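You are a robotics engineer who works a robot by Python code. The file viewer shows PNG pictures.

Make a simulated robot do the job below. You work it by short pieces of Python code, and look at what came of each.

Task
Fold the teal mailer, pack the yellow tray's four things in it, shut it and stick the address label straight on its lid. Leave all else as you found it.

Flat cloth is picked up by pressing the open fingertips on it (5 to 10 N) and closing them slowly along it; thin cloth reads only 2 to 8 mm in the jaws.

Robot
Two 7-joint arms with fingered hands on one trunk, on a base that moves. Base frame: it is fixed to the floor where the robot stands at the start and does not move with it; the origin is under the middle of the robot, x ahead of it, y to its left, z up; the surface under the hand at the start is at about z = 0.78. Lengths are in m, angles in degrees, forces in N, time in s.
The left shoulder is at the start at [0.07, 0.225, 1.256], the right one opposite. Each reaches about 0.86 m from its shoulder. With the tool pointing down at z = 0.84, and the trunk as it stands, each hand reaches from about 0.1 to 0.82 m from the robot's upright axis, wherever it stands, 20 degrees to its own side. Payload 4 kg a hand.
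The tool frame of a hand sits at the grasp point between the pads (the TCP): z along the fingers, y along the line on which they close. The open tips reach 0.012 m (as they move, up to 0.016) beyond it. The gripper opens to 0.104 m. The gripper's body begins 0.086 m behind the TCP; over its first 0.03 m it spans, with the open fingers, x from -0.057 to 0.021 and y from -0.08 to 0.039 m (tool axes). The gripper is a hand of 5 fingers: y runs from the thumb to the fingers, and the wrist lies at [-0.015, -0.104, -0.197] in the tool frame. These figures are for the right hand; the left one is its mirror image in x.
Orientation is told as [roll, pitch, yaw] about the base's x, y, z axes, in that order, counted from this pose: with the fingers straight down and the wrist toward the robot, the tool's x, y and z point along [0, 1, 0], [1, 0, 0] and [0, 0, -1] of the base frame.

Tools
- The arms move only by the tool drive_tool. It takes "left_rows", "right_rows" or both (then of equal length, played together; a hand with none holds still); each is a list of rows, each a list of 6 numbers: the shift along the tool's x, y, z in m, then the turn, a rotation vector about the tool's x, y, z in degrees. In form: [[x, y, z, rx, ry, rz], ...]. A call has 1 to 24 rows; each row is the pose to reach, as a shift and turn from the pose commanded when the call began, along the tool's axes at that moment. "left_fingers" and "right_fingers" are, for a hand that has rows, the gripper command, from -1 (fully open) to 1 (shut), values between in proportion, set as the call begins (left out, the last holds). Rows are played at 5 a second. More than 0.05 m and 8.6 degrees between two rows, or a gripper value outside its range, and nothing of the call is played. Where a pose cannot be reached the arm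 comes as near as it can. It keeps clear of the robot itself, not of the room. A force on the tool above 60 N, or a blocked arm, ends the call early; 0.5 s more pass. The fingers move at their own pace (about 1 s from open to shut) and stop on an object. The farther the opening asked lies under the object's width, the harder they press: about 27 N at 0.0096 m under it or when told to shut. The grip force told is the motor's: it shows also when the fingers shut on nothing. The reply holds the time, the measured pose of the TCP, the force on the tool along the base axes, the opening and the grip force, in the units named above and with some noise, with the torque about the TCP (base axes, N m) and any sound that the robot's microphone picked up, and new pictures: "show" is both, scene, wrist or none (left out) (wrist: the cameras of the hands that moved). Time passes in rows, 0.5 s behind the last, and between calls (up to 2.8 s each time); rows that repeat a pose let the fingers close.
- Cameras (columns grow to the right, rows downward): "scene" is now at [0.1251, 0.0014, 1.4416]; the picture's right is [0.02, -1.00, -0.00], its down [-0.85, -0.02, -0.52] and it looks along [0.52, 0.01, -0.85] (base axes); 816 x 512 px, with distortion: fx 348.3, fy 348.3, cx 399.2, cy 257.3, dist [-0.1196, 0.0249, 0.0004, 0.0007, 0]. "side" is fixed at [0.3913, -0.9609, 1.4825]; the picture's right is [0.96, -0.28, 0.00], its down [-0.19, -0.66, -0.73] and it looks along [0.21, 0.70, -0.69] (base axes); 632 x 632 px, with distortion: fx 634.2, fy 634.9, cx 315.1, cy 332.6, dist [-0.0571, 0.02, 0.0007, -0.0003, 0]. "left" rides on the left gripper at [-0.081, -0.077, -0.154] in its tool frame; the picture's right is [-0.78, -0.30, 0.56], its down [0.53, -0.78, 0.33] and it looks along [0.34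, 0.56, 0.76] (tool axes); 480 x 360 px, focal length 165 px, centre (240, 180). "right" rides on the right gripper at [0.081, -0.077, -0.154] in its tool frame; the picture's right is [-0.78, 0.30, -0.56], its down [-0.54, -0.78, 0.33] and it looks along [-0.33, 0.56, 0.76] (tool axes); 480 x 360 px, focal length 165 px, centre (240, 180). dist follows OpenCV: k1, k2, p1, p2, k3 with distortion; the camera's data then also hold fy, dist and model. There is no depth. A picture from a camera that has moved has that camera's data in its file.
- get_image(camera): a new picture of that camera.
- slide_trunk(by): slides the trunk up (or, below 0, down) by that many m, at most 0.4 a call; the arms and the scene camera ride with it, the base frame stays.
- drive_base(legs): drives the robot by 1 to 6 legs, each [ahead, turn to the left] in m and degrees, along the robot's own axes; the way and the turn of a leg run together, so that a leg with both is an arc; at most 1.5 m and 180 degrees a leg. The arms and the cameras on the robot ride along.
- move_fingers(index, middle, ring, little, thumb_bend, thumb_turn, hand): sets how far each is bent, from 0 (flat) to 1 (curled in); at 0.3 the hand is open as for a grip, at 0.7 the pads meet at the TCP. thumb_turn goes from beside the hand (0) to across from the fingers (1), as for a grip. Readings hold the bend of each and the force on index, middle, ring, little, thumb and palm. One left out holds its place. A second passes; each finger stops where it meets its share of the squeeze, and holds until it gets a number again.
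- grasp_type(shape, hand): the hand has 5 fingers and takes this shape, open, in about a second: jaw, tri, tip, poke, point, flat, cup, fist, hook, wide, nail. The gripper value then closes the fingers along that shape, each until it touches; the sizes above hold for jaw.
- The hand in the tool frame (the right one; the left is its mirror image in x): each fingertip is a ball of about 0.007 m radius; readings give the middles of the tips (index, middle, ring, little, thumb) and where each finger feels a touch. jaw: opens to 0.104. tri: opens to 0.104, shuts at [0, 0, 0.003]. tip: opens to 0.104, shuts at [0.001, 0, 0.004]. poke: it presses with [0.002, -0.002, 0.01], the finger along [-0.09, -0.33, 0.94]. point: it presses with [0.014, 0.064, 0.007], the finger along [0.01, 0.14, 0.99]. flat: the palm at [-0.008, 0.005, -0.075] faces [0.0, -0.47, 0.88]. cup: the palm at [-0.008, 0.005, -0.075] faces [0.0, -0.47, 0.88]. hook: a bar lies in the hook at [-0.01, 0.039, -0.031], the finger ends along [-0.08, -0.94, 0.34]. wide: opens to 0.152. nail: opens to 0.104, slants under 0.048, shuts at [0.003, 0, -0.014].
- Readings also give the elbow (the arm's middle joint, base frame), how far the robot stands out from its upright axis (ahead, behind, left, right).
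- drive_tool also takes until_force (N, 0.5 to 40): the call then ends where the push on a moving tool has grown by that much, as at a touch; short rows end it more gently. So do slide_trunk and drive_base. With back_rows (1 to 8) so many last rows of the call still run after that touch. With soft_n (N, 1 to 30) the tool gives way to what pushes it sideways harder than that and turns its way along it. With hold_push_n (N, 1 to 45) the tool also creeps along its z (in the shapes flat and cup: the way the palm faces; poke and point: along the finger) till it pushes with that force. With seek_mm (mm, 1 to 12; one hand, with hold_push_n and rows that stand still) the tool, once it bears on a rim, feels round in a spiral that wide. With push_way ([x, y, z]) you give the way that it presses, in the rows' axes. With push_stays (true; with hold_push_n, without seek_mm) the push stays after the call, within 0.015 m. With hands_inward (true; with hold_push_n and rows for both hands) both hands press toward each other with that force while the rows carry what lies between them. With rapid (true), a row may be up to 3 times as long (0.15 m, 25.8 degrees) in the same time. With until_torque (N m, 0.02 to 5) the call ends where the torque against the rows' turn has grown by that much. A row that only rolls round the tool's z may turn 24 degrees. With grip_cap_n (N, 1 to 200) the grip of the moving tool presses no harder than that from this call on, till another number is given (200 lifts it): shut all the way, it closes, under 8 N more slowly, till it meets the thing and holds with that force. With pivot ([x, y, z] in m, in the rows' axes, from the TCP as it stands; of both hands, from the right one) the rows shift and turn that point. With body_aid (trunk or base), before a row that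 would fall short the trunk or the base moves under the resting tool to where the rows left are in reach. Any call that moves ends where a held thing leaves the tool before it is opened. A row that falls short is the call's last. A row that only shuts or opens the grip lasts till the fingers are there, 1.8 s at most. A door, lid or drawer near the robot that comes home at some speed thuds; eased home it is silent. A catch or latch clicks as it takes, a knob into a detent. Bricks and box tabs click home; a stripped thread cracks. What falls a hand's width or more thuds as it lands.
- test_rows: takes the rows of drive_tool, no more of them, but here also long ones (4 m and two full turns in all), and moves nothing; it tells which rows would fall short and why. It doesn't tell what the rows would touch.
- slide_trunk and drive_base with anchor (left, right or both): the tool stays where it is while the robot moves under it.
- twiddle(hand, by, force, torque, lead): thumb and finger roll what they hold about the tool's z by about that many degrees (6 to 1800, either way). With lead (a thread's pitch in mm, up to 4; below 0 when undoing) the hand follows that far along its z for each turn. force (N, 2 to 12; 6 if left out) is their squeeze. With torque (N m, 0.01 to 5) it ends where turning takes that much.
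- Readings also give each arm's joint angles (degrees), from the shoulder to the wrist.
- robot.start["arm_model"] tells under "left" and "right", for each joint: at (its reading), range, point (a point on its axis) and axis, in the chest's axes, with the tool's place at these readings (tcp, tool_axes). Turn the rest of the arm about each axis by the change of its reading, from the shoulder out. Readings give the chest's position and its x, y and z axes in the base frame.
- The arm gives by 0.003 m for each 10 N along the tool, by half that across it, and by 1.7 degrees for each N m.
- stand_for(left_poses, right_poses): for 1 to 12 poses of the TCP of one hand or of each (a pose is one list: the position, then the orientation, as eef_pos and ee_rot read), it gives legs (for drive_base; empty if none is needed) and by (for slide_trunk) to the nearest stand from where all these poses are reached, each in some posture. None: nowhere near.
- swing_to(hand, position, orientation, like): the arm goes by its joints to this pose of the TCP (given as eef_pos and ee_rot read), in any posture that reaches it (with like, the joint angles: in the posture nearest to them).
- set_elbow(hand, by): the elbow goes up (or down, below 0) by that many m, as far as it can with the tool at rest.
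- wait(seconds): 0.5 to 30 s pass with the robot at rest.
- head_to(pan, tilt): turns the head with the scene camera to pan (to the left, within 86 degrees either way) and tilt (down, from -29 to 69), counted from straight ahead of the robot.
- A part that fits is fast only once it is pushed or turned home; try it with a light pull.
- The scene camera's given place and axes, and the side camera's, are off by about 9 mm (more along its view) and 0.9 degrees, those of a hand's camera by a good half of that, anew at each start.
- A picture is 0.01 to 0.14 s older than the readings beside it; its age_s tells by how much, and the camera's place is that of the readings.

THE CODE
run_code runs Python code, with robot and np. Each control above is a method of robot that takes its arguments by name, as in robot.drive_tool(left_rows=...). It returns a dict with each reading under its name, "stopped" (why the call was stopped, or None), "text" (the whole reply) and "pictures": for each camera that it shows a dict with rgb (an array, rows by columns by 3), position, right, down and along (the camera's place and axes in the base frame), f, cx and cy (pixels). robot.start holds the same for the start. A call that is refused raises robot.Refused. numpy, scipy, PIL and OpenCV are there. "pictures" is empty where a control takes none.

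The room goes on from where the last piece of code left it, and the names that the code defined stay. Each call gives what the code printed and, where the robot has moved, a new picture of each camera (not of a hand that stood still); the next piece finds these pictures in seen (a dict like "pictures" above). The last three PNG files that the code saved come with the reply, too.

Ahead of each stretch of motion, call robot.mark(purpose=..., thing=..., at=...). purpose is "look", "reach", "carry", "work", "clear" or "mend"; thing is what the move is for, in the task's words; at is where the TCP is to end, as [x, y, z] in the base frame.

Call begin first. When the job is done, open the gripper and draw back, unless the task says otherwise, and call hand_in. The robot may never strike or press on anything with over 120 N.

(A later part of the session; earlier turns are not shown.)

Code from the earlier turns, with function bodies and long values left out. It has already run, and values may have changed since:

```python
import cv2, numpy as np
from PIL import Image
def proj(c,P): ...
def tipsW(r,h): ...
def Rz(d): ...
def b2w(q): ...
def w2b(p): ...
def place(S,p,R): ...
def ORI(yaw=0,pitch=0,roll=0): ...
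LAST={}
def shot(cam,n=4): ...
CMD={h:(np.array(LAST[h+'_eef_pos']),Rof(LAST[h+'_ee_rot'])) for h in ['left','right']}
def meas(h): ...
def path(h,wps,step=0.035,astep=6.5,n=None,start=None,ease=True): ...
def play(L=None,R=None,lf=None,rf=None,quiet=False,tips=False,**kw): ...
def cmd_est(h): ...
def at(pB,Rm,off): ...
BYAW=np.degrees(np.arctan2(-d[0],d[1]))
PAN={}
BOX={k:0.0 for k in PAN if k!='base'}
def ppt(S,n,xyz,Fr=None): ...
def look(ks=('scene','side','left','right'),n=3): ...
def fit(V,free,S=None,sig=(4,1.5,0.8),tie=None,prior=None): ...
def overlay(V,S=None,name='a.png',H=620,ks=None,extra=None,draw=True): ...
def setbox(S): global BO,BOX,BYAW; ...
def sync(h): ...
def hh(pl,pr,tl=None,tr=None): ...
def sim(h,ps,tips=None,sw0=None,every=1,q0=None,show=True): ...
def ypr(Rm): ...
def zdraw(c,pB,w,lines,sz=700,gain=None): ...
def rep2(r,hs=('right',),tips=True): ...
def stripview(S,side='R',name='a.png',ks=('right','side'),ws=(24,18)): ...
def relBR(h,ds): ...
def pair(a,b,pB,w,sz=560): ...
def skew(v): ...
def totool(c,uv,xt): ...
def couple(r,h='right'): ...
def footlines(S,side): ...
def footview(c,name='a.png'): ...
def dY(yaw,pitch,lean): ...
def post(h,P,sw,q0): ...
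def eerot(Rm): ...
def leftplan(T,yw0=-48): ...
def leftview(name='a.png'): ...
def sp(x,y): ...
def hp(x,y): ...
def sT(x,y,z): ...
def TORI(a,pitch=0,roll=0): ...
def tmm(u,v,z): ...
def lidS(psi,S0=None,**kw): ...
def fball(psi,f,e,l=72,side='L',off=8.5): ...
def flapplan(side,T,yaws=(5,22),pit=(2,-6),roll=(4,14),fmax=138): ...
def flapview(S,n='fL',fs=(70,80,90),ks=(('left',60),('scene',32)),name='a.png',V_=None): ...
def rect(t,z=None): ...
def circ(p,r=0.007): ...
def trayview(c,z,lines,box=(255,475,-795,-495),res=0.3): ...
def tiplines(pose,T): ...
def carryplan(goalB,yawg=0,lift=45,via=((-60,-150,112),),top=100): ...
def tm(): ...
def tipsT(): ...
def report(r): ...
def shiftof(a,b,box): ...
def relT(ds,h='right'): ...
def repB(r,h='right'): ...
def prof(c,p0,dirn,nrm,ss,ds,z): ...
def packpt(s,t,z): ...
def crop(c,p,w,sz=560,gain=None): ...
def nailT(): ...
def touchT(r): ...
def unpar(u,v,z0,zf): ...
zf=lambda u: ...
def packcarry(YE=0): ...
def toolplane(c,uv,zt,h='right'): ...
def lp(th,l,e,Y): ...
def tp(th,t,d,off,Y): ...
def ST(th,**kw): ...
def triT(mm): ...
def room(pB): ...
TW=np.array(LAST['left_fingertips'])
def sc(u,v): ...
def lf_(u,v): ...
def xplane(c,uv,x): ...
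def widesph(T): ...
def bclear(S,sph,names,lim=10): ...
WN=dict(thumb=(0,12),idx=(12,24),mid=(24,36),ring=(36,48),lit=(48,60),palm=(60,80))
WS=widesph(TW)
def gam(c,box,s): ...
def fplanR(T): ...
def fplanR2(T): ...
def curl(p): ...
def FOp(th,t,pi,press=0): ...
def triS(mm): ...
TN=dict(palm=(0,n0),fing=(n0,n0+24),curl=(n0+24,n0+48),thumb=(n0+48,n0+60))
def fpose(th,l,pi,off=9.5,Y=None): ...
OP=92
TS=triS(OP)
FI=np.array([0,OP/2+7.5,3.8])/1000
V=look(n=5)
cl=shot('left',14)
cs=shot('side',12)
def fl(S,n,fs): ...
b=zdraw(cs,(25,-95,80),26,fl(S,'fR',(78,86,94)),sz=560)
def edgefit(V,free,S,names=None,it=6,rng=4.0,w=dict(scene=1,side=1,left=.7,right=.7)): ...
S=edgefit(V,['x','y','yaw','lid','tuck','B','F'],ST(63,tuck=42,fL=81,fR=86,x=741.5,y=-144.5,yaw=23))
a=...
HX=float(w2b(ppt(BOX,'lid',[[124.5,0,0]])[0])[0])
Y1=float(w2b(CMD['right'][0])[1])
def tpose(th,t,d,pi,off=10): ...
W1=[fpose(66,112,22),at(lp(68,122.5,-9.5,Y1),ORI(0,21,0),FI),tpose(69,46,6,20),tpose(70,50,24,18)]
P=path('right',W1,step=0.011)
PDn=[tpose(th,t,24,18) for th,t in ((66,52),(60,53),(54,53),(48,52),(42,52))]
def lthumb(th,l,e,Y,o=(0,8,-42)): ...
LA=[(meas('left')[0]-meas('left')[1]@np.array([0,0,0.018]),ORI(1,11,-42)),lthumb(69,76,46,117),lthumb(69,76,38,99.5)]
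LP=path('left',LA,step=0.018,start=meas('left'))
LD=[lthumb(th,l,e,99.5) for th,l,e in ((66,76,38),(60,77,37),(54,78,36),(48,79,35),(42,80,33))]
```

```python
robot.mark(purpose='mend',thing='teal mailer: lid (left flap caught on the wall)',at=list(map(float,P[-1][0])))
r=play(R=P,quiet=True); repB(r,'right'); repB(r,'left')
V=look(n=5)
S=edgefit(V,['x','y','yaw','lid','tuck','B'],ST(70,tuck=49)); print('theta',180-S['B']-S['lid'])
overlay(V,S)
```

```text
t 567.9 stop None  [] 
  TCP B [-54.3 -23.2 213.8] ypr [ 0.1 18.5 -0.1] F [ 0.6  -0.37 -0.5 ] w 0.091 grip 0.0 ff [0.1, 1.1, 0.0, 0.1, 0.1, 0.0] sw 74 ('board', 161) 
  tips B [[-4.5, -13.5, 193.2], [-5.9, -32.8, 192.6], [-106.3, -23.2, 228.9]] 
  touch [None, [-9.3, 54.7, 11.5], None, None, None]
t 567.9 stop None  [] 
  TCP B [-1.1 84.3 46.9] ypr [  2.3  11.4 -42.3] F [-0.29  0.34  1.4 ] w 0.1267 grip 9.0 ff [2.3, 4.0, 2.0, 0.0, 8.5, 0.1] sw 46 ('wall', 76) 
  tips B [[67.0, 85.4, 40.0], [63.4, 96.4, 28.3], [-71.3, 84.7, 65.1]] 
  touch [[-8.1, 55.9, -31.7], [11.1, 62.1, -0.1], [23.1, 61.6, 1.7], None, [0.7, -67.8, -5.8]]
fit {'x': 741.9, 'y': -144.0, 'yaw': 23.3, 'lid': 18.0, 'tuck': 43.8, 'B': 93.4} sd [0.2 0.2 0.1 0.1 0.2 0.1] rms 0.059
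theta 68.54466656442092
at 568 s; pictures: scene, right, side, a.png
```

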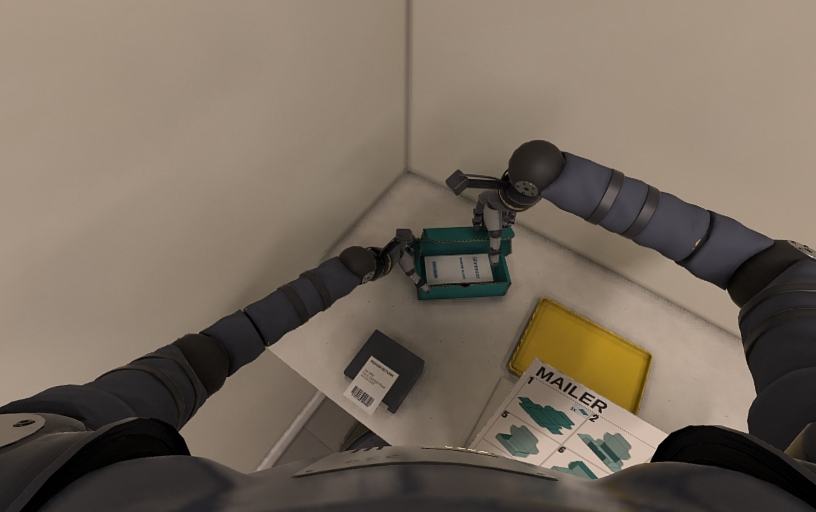

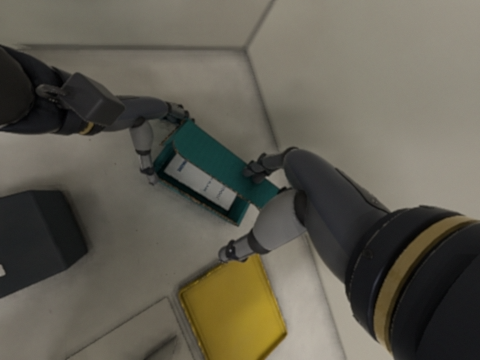

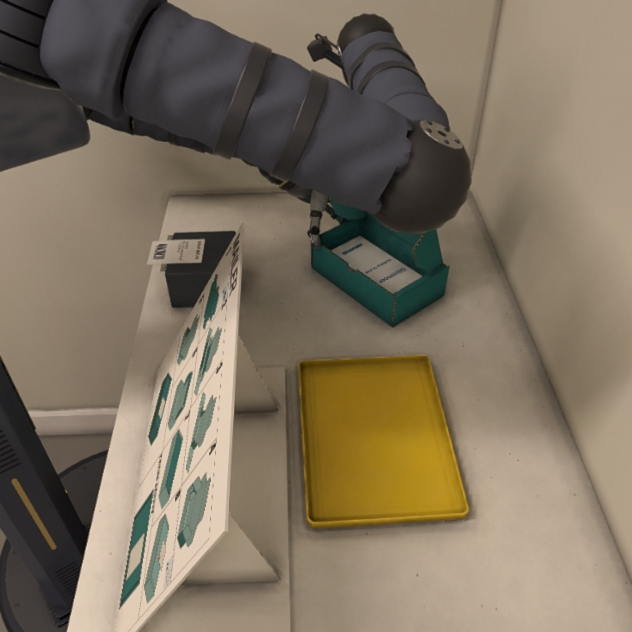

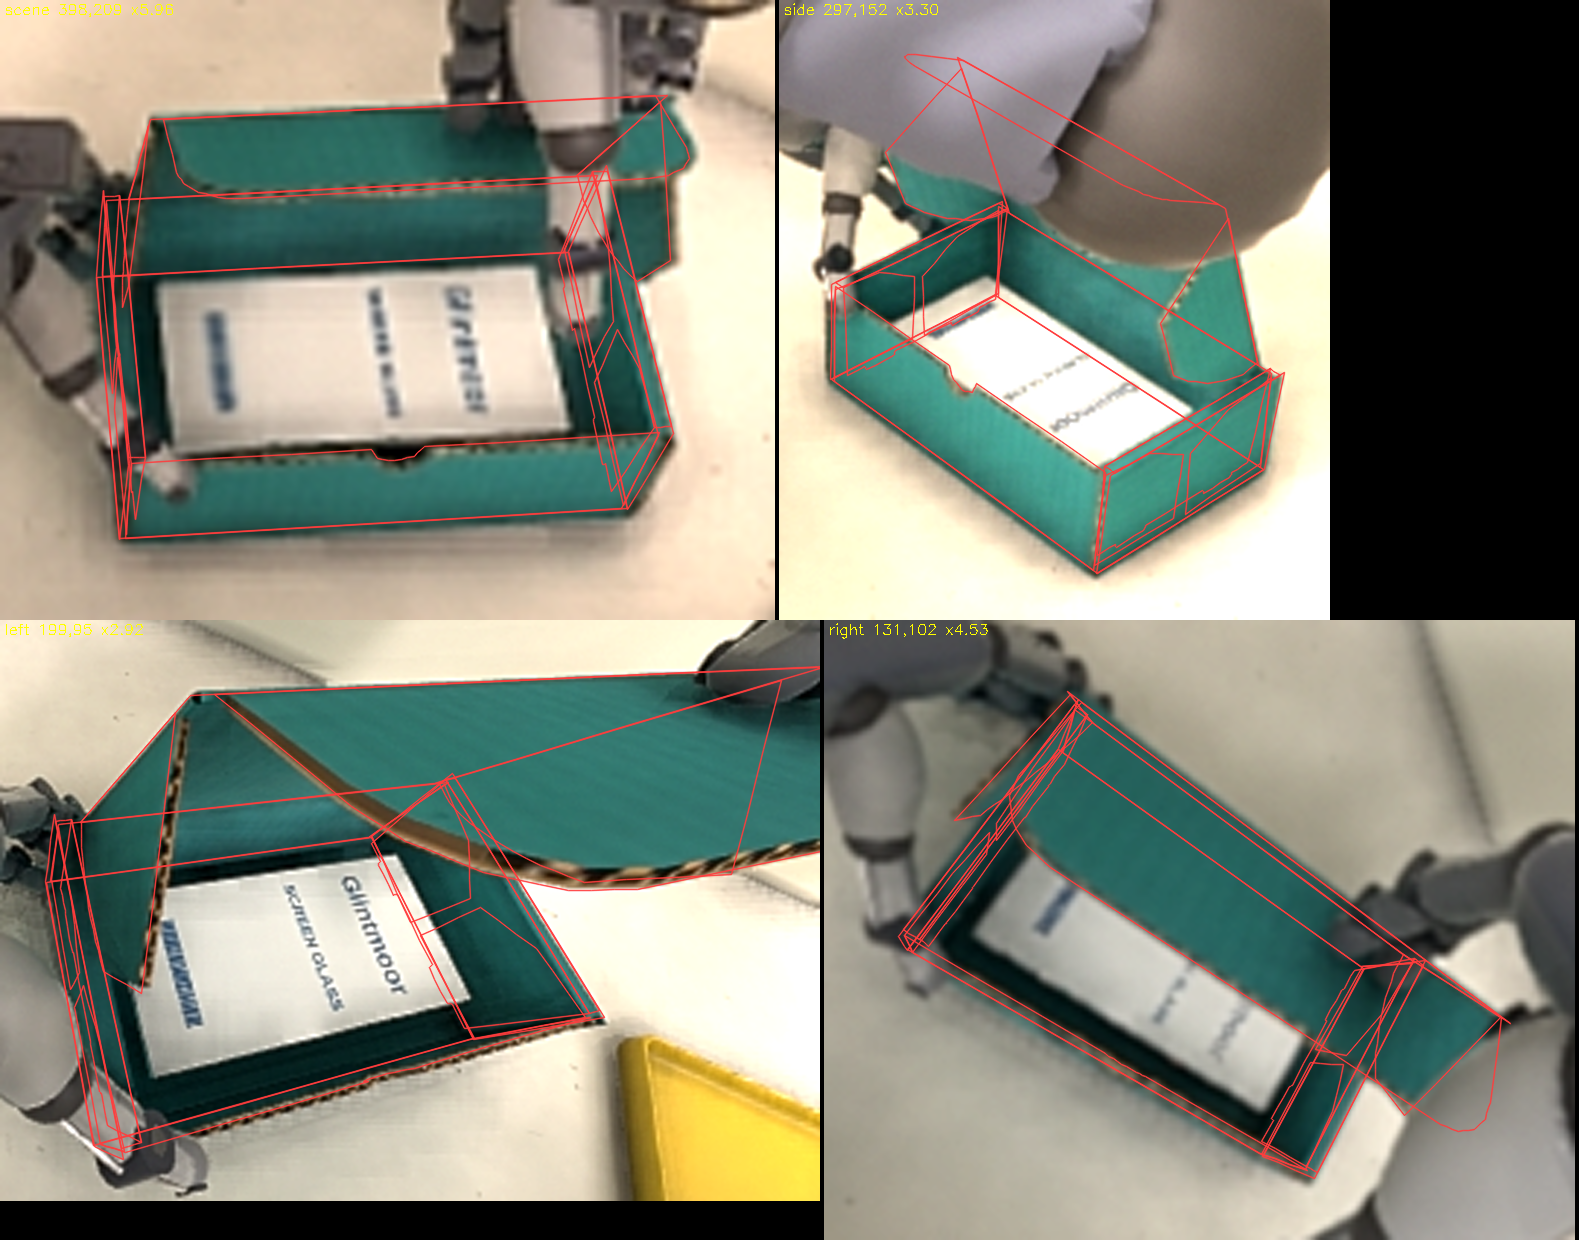

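```python
setbox(dict(S,fL=80,fR=86.5,tuck=43)); HX=62.5; CMD['left']=cmd_est('left')
p0,Ra=CMD['left']
LA=[(p0-Ra@np.array([0,0,0.016]),ORI(2,11,-42)),lthumb(68,76,46,117),lthumb(68,76,38,99.5)]
LP=[(p0,Ra)]+path('left',LA,step=0.018)
print([np.round(w2b(p[0]+p[1]@TW[4])).astype(int).tolist() for p in LP])
robot.mark(purpose='mend',thing='teal mailer: left lid flap',at=list(map(float,LP[-1][0])))
r=play(L=LP,lf=-1.0,quiet=True); repB(r,'left'); repB(r,'right')
V=look(n=5)
S=edgefit(V,['x','y','yaw','lid','tuck','B','F'],dict(BOX,B=89,F=84,lid=23,fL=90)); print('theta',180-S['B']-S['lid'])
overlay(V,S)
flapview(S,'fL',fs=(80,88,96),ks=(('left',70),('right',40)),name='b.png')
```

```text
[[-80, 91, 72], [-79, 100, 81], [-74, 108, 88], [-63, 114, 97], [-46, 118, 105], [-28, 120, 112], [-13, 118, 117], [-5, 112, 119], [-1, 99, 121]]
t 571.0 stop None  [] 
  TCP B [ 80.9  87.9 101.5] ypr [  0.3   8.  -42. ] F [-0.22 -0.01  1.1 ] w 0.1518 grip 0.1 ff [0.0, 0.1, 0.1, 0.0, 0.4, 0.0] sw 52 ('wall', 51) 
  tips B [[164.4, 92.7, 103.8], [163.5, 104.6, 92.5], [-0.7, 98.7, 124.3]] 
  touch [None, None, None, None, [-5.0, -84.4, -11.2]]
t 571.0 stop None  [] 
  TCP B [-52.3 -23.3 214.1] ypr [ 0.2 18.5 -0.1] F [-0.16 -0.37  1.7 ] w 0.0913 grip 0.0 ff [0.0, 1.3, 0.0, 0.1, 0.1, 0.0] sw 74 ('board', 162) 
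  tips B [[-2.6, -13.5, 193.5], [-3.9, -32.8, 192.9], [-104.3, -23.4, 229.2]] 
  touch [None, [-9.0, 55.0, 12.2], None, None, None]
fit {'x': 741.5, 'y': -144.4, 'yaw': 23.5, 'lid': 21.0, 'tuck': 41.5, 'B': 90.7, 'F': 90.5} sd [  0.2   0.2   0.2   0.1   1.1   0.1 100. ] rms 0.072
theta 68.26817973534024
at 571 s; pictures: scene, left, side, a.png, b.png
```

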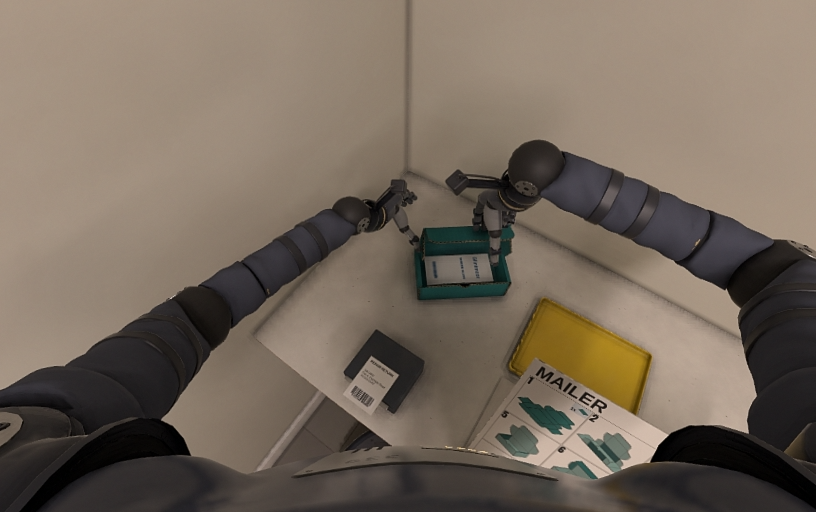

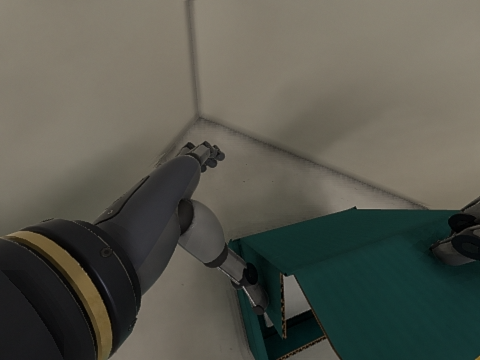

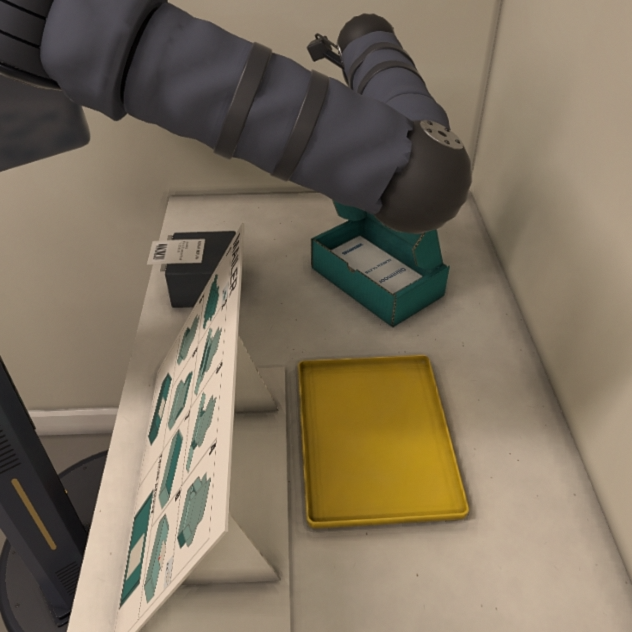

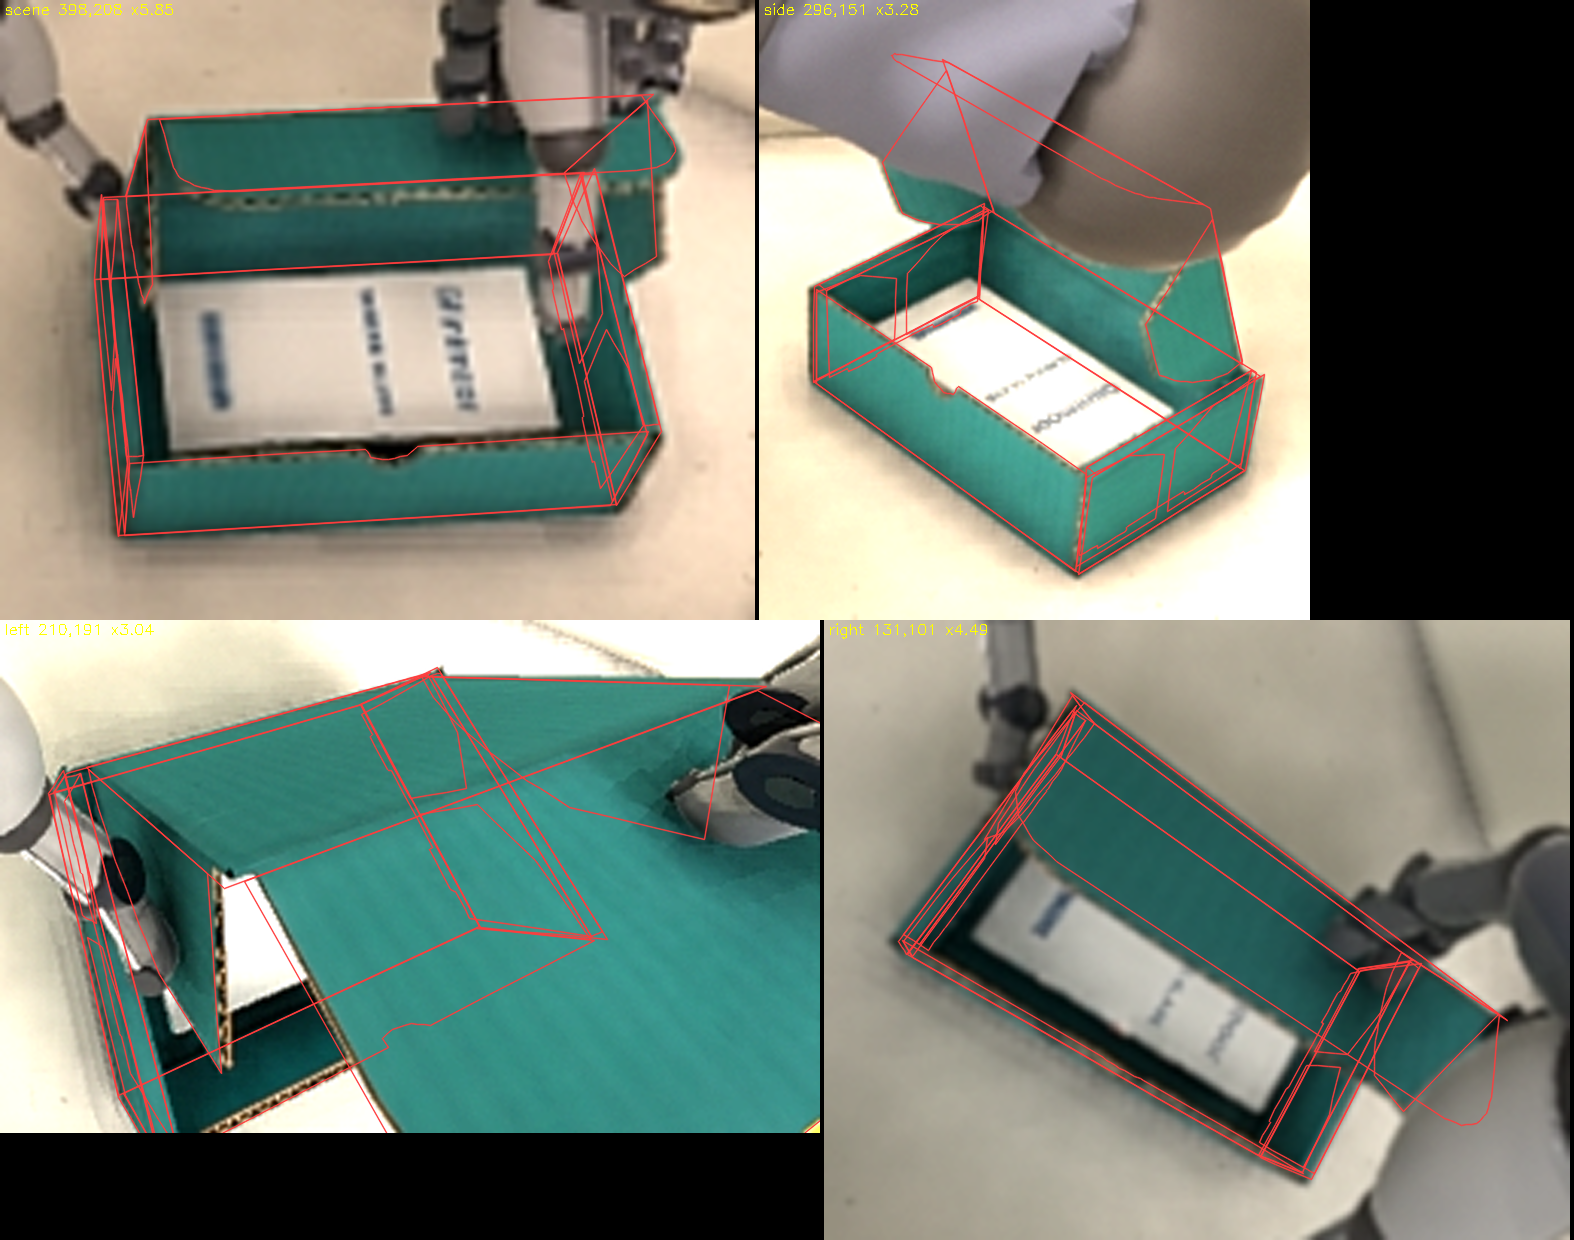

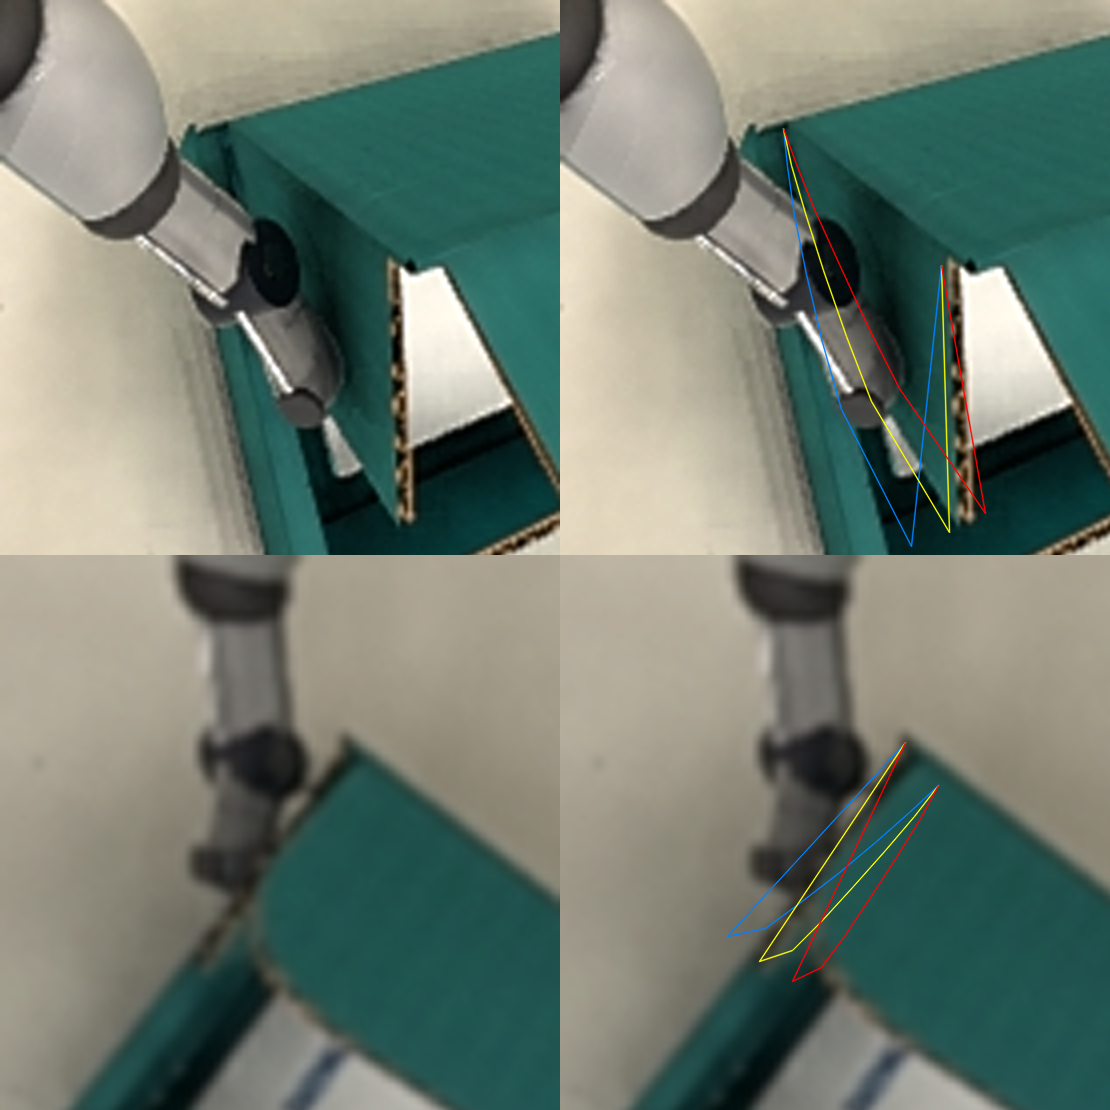

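```python
setbox(dict(S,F=88,tuck=45)); HX=float(w2b(ppt(BOX,'lid',[[124.5,0,0]])[0])[0]); print(HX)
Y1=float(w2b(CMD['right'][0])[1])
print(np.round(w2b(CMD['right'][0]+CMD['right'][1]@FI),1),np.round(tp(68.3,45,24,10,Y1),1),np.round(w2b(CMD['left'][0]+CMD['left'][1]@TW[4]),1))
ths=(65,61,57,53,49,45,41)
PDn=[tpose(th,47,24,np.interp(th,[41,68],[14,18])) for th in ths]
LD=[lthumb(th,np.interp(th,[41,68],[81,78]),np.interp(th,[41,68],[33,38]),99.2) for th in ths]
robot.mark(purpose='work',thing='teal mailer: lid, flaps in',at=list(map(float,PDn[-1][0])))
r=play(L=LD,R=PDn,until_force=3.5,quiet=True); repB(r,'right'); repB(r,'left')
V=look(n=5)
p,Rm=meas('right'); z=w2b(p+Rm@FI)[2]; th0=np.interp(z,[tp(t,47,24,10,0)[2] for t in (30,40,50,60,70)],(30,40,50,60,70))
S=edgefit(V,['x','y','yaw','lid','tuck'],ST(th0,tuck=47,fL=90)); print('theta',th0,180-S['B']-S['lid'])
overlay(V,S)
```

```text
60.700643853696704
[  0.  -21.7 194.4] [ -1.6 -21.6 194.2] [ -0.5  99.7 120.7]
t 574.5 stop None  [] 
  TCP B [-107.2  -20.5  165.1] ypr [ 0.2 14.6 -0.1] F [ 0.46 -0.2   1.9 ] w 0.0904 grip 0.0 ff [0.1, 1.6, 0.0, 0.0, 0.0, 0.0] sw 76 ('board', 121) 
  tips B [[-56.2, -10.7, 148.0], [-57.5, -30.0, 147.2], [-160.1, -20.7, 176.6]] 
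  touch [None, [-13.6, 55.1, 12.1], None, None, None]
t 574.5 stop None  [] 
  TCP B [59.4 88.1 71.2] ypr [  0.    7.9 -42.1] F [-1.27  1.1  -1.3 ] w 0.1518 grip 0.0 ff [0.0, 0.0, 0.0, 0.1, 0.6, 0.0] sw 52 ('wall', 59) 
  tips B [[142.9, 92.6, 73.6], [142.0, 104.5, 62.3], [-22.3, 97.9, 94.0]] 
  touch [None, None, None, None, [-4.4, -83.8, -11.0]]
fit {'x': 740.3, 'y': -145.8, 'yaw': 22.5, 'lid': 46.9, 'tuck': 43.8} sd [0.2 0.3 0.1 0.2 6.1] rms 0.039
theta 39.82492623687115 42.393112393326575
at 574 s; pictures: scene, right, left, side, a.png
```

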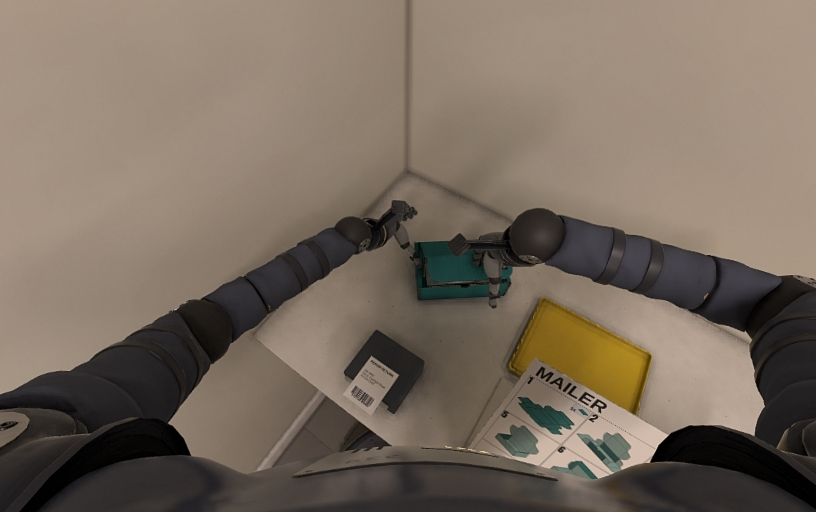

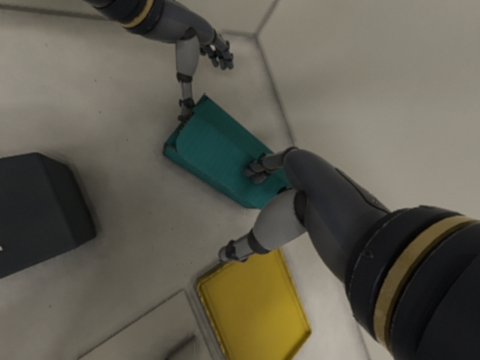

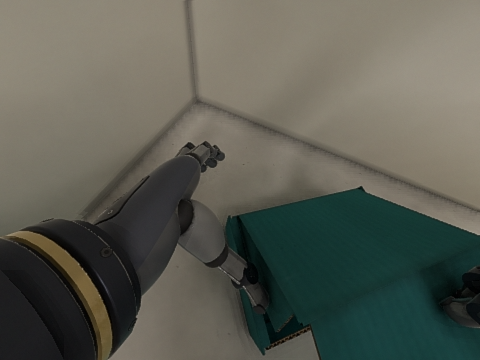

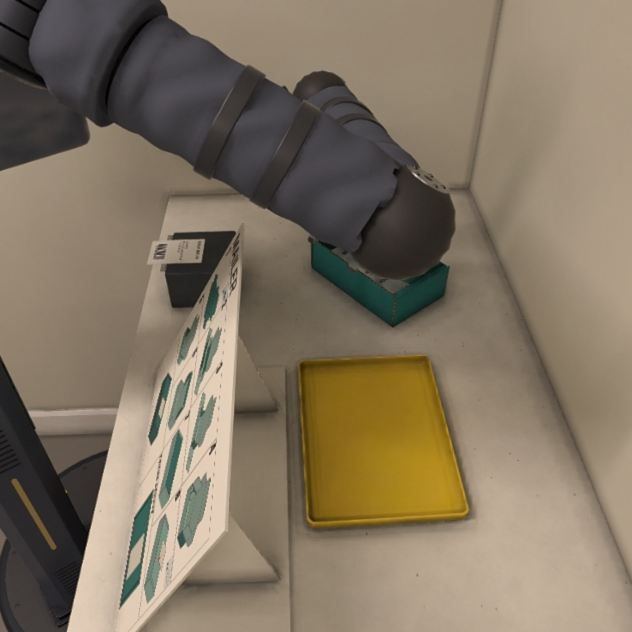

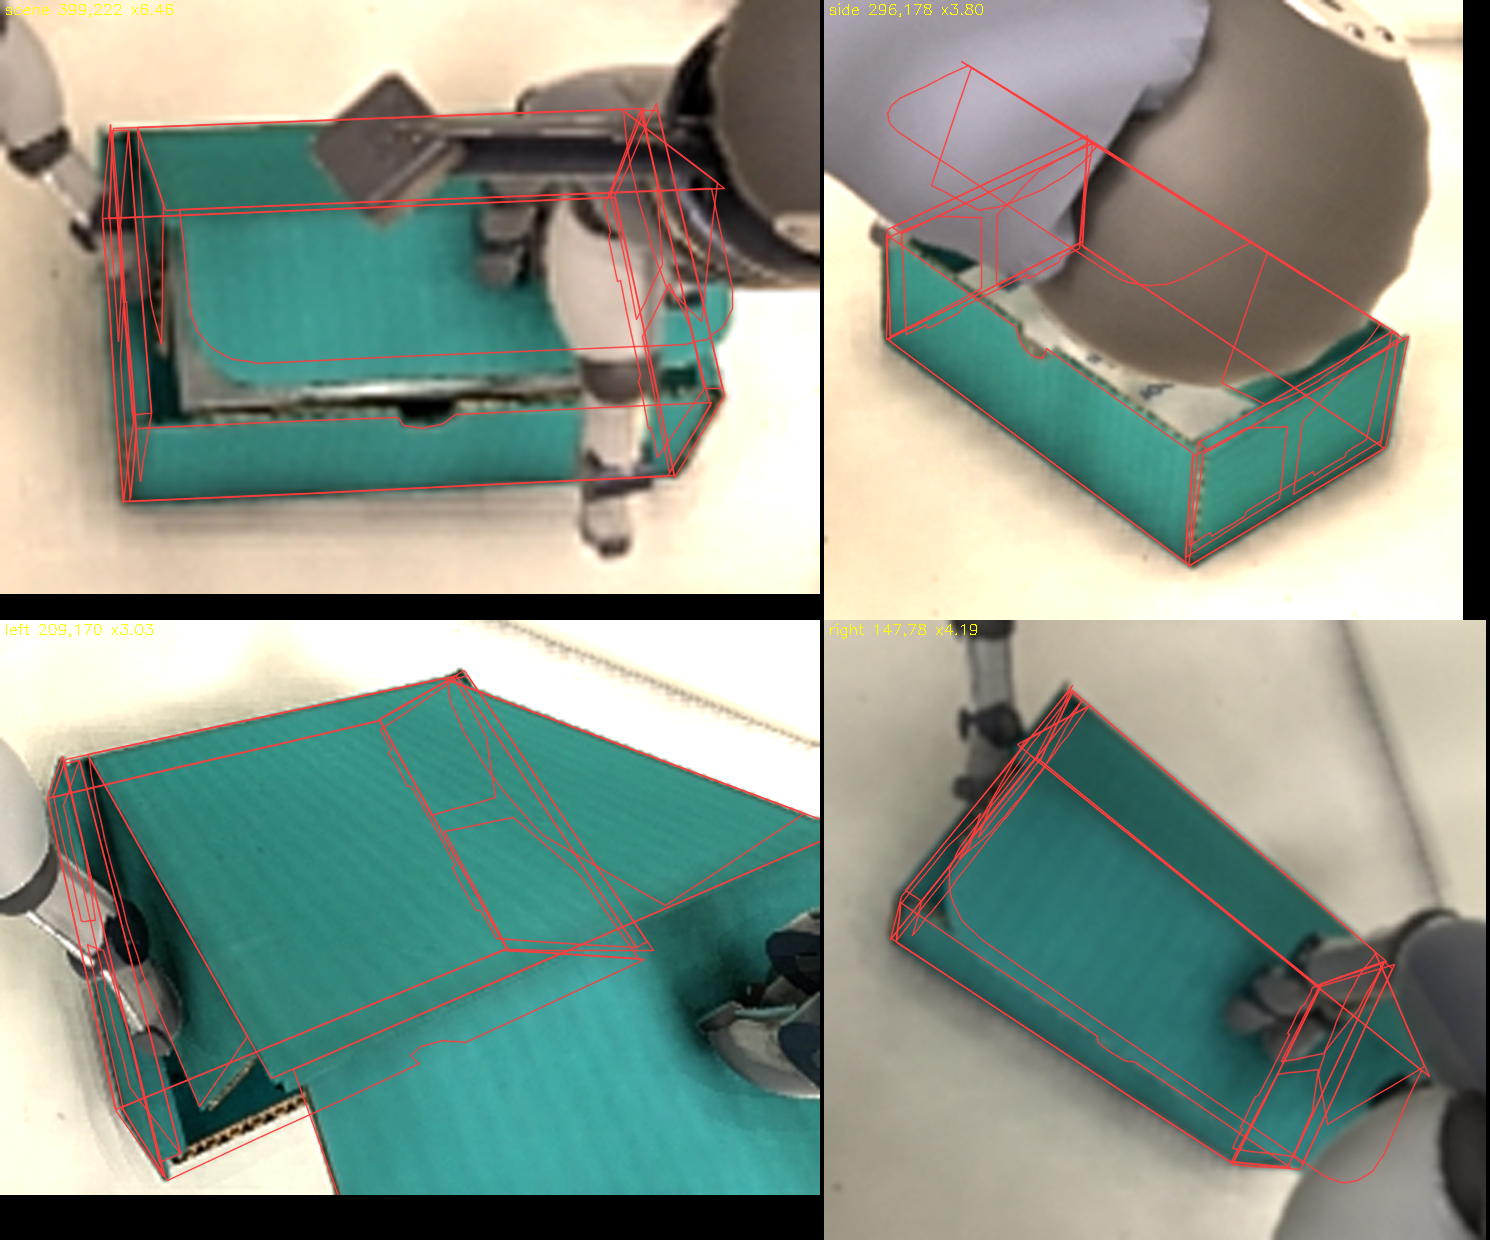

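```python
V=look(n=8)
S=edgefit(V,['x','y','yaw','lid','B'],ST(40.5,tuck=48,fL=91,F=90,x=740.8,y=-145.2,yaw=22.9)); print('theta',180-S['B']-S['lid'])
setbox(S); HX=float(w2b(ppt(BOX,'lid',[[124.5,0,0]])[0])[0]); print(HX)
print('L thumb',np.round(w2b(tipsW(LAST,'left'))[4],1),'cmd',np.round(w2b(CMD['left'][0]+CMD['left'][1]@TW[4]),1))
print('R fing',np.round(w2b(tipsW(LAST,'right'))[[0,1]],1),np.round(tp(40.5,48,24,10,0),1))
overlay(V,S)
OP=70; TS=triS(OP); FI=np.array([0,OP/2+7.5,3.8])/1000; TH=np.array([0,-OP/2-7.7,3.3])/1000; SP=OP+15.2
def roof(th,t,d,Y=0,offT=9,offF=10.5):
    b=np.radians(t); lt=119.5+d*np.cos(b)+offT*np.sin(b); et=d*np.sin(b)-offT*np.cos(b)
    a=np.arcsin((et+offF)/SP); lf=lt-SP*np.cos(a)
    return at(lp(th,lt,et,Y),ORI(0,th-np.degrees(a),0),TH),lf
EW=((41,46,40),(40,60,38.5),(38.5,75,37),(36.5,89,35.5),(34.5,101,34),(32.5,111,33))
for th,t,d in EW+((27,112,33),(21,112,33)):
    p,lf=roof(th,t,d); print(th,t,'lf %.0f'%lf,np.round(w2b(p[0])),ypr(p[1])[1],'thumb',np.round(w2b(p[0]+p[1]@TH)),'tip',np.round(tp(th,t,56,1.3,0)),bclear(ST(th,tuck=t),place(TS,*p),TN,9),hh(lthumb(0,0,0,0) if 0 else at((-22,101.5,72),ORI(0,8,-42),TW[4]),p,TW,triT(OP)))
```

```text
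fit {'x': 740.5, 'y': -145.7, 'yaw': 23.0, 'lid': 46.7, 'B': 91.2} sd [0.2 0.3 0.2 0.2 0.1] rms 0.034
theta 42.115415655956575
60.181877590167275
L thumb [-21.5  98.6  94. ] cmd [-21.3  99.9  92.7]
R fing [[-54.6 -10.3 148. ]
 [-55.7 -29.6 147.2]] [-55.8   0.  148.9]
41 46 lf 75 [-29.  -0. 138.] 18.2 thumb [-71.  -0. 148.] tip [-86.   0. 139.] {'fing': (1.7, 'lid', 11), 'thumb': (-0.2, 'tuck', 11)} (69, 'cam', 'cam')
40 60 lf 71 [-28.  -0. 131.] 12.5 thumb [-71.   0. 137.] tip [-84.   0. 123.] {'fing': (1.8, 'lid', 11), 'thumb': (-0.2, 'tuck', 11)} (71, 'cam', 'cam')
38.5 75 lf 65 [-26.   0. 122.] 7.5 thumb [-68.   0. 124.] tip [-79.   0. 107.] {'fing': (1.8, 'lid', 23), 'thumb': (-0.2, 'tuck', 11)} (73, 'cam', 'cam')
36.5 89 lf 57 [-22.   0. 113.] 4.0 thumb [-65.   0. 113.] tip [-71.   0.  92.] {'fing': (1.8, 'lid', 23), 'thumb': (-0.3, 'tuck', 11)} (73, 'cam', 'cam')
34.5 101 lf 50 [-17.  -0. 106.] 2.1 thumb [-60.  -0. 105.] tip [-62.   0.  81.] {'fing': (1.8, 'lid', 11), 'thumb': (-0.3, 'tuck', 11)} (70, 'cam', 'cam')
32.5 111 lf 43 [-13.  -0. 101.] 1.0 thumb [-56.   0.  98.] tip [-53.   0.  74.] {'fing': (1.8, 'lid', 11), 'thumb': (-0.8, 'tuck', 6)} (68, 'cam', 'cam')
27 112 lf 43 [-16.   0.  93.] -4.5 thumb [-58.   0.  87.] tip [-52.   0.  63.] {'fing': (1.8, 'lid', 23), 'thumb': (-1.3, 'tuck', 6)} (80, 'cam', 'cam')
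21 112 lf 43 [-18.  -0.  85.] -10.5 thumb [-60.  -0.  74.] tip [-52.   0.  51.] {'thumb': (-1.3, 'tuck', 6), 'fing': (1.8, 'lid', 23)} (91, 'thumb', 'idxtip')
at 574 s; pictures: a.png
```

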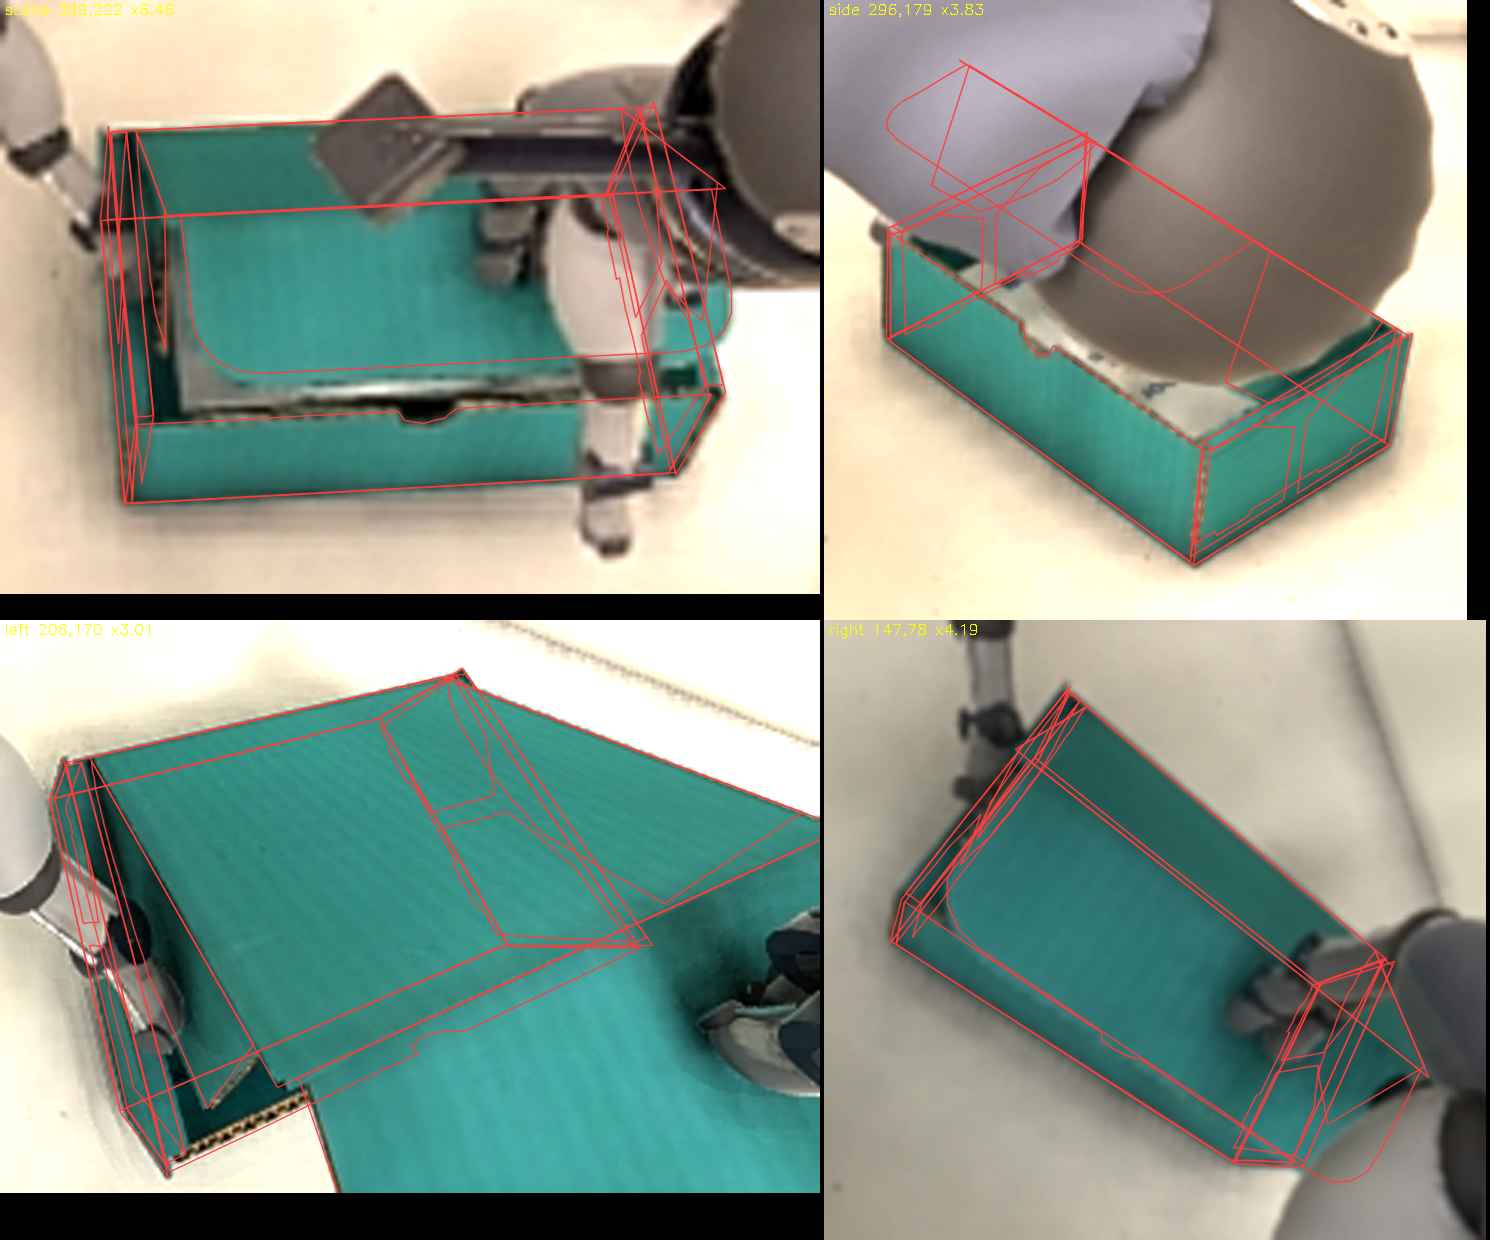

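```python
setbox(dict(BOX,tuck=53)); sync('left')
Ql=ORI(0,8,-42)
LP=[at(p,Ql,TW[4]) for p in ((-22,100.5,86),(-22.5,101.8,79),(-23,102,72),(-23,102,64))]
pr,Rr=CMD['right']
RP=[(pr+Rz(BYAW)@np.array([-0.0055,0,-0.007])*f,Rr) for f in (0.4,0.8,1,1)]
print([bclear(ST(39,tuck=53,fL=88),place(WS,*p),WN,6) for p in LP])
robot.mark(purpose='reach',thing='teal mailer (pin its left wall)',at=list(map(float,LP[-1][0])))
r=play(L=LP,R=RP,until_force=6,quiet=True); repB(r,'left'); repB(r,'right')
p,Rm=meas('left'); print([None if t is None else np.round(w2b(p+Rm@np.array(t)),1).tolist() for t in (r.get('left_touch') or [])])
V=look(n=5)
S=edgefit(V,['x','y','yaw','lid'],ST(38.5,tuck=53,fL=88)); print('theta',180-S['B']-S['lid'])
overlay(V,S)
```

```text
[{'thumb': (-1.0, 'fL', 11)}, {'thumb': (0.1, 'fL', 11)}, {'thumb': (-2.7, 'sL', 11)}, {'thumb': (-8.4, 'oL', 11)}]
t 576.0 stop None  [] 
  TCP B [57.8 91.3 48. ] ypr [ -0.    8.4 -42.3] F [-0.    1.52  4.6 ] w 0.1518 grip 0.0 ff [0.1, 0.0, 0.1, 0.0, 4.3, 0.1] sw 54 ('wall', 64) 
  tips B [[141.4, 95.7, 49.7], [140.4, 107.5, 38.3], [-23.2, 100.8, 72.6]] 
  touch [None, None, None, None, [2.7, -82.8, -11.0]]
t 576.0 stop None  [] 
  TCP B [-110.9  -21.6  159.2] ypr [ 0.7 14.5 -0.1] F [0.26 0.11 1.2 ] w 0.091 grip 0.0 ff [0.1, 1.9, 0.0, 0.0, 0.0, 0.0] sw 76 ('board', 113) 
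  tips B [[-59.9, -11.4, 142.2], [-61.0, -30.7, 141.4], [-163.8, -22.1, 170.6]] 
  touch [None, [-13.4, 55.1, 11.7], None, None, None]
[None, None, None, None, [-23.2, 100.8, 66.3]]
fit {'x': 740.7, 'y': -145.8, 'yaw': 23.2, 'lid': 49.9} sd [0.2 0.3 0.2 0.2] rms 0.037
theta 38.91687308264894
at 576 s; pictures: scene, right, left, side, a.png
```

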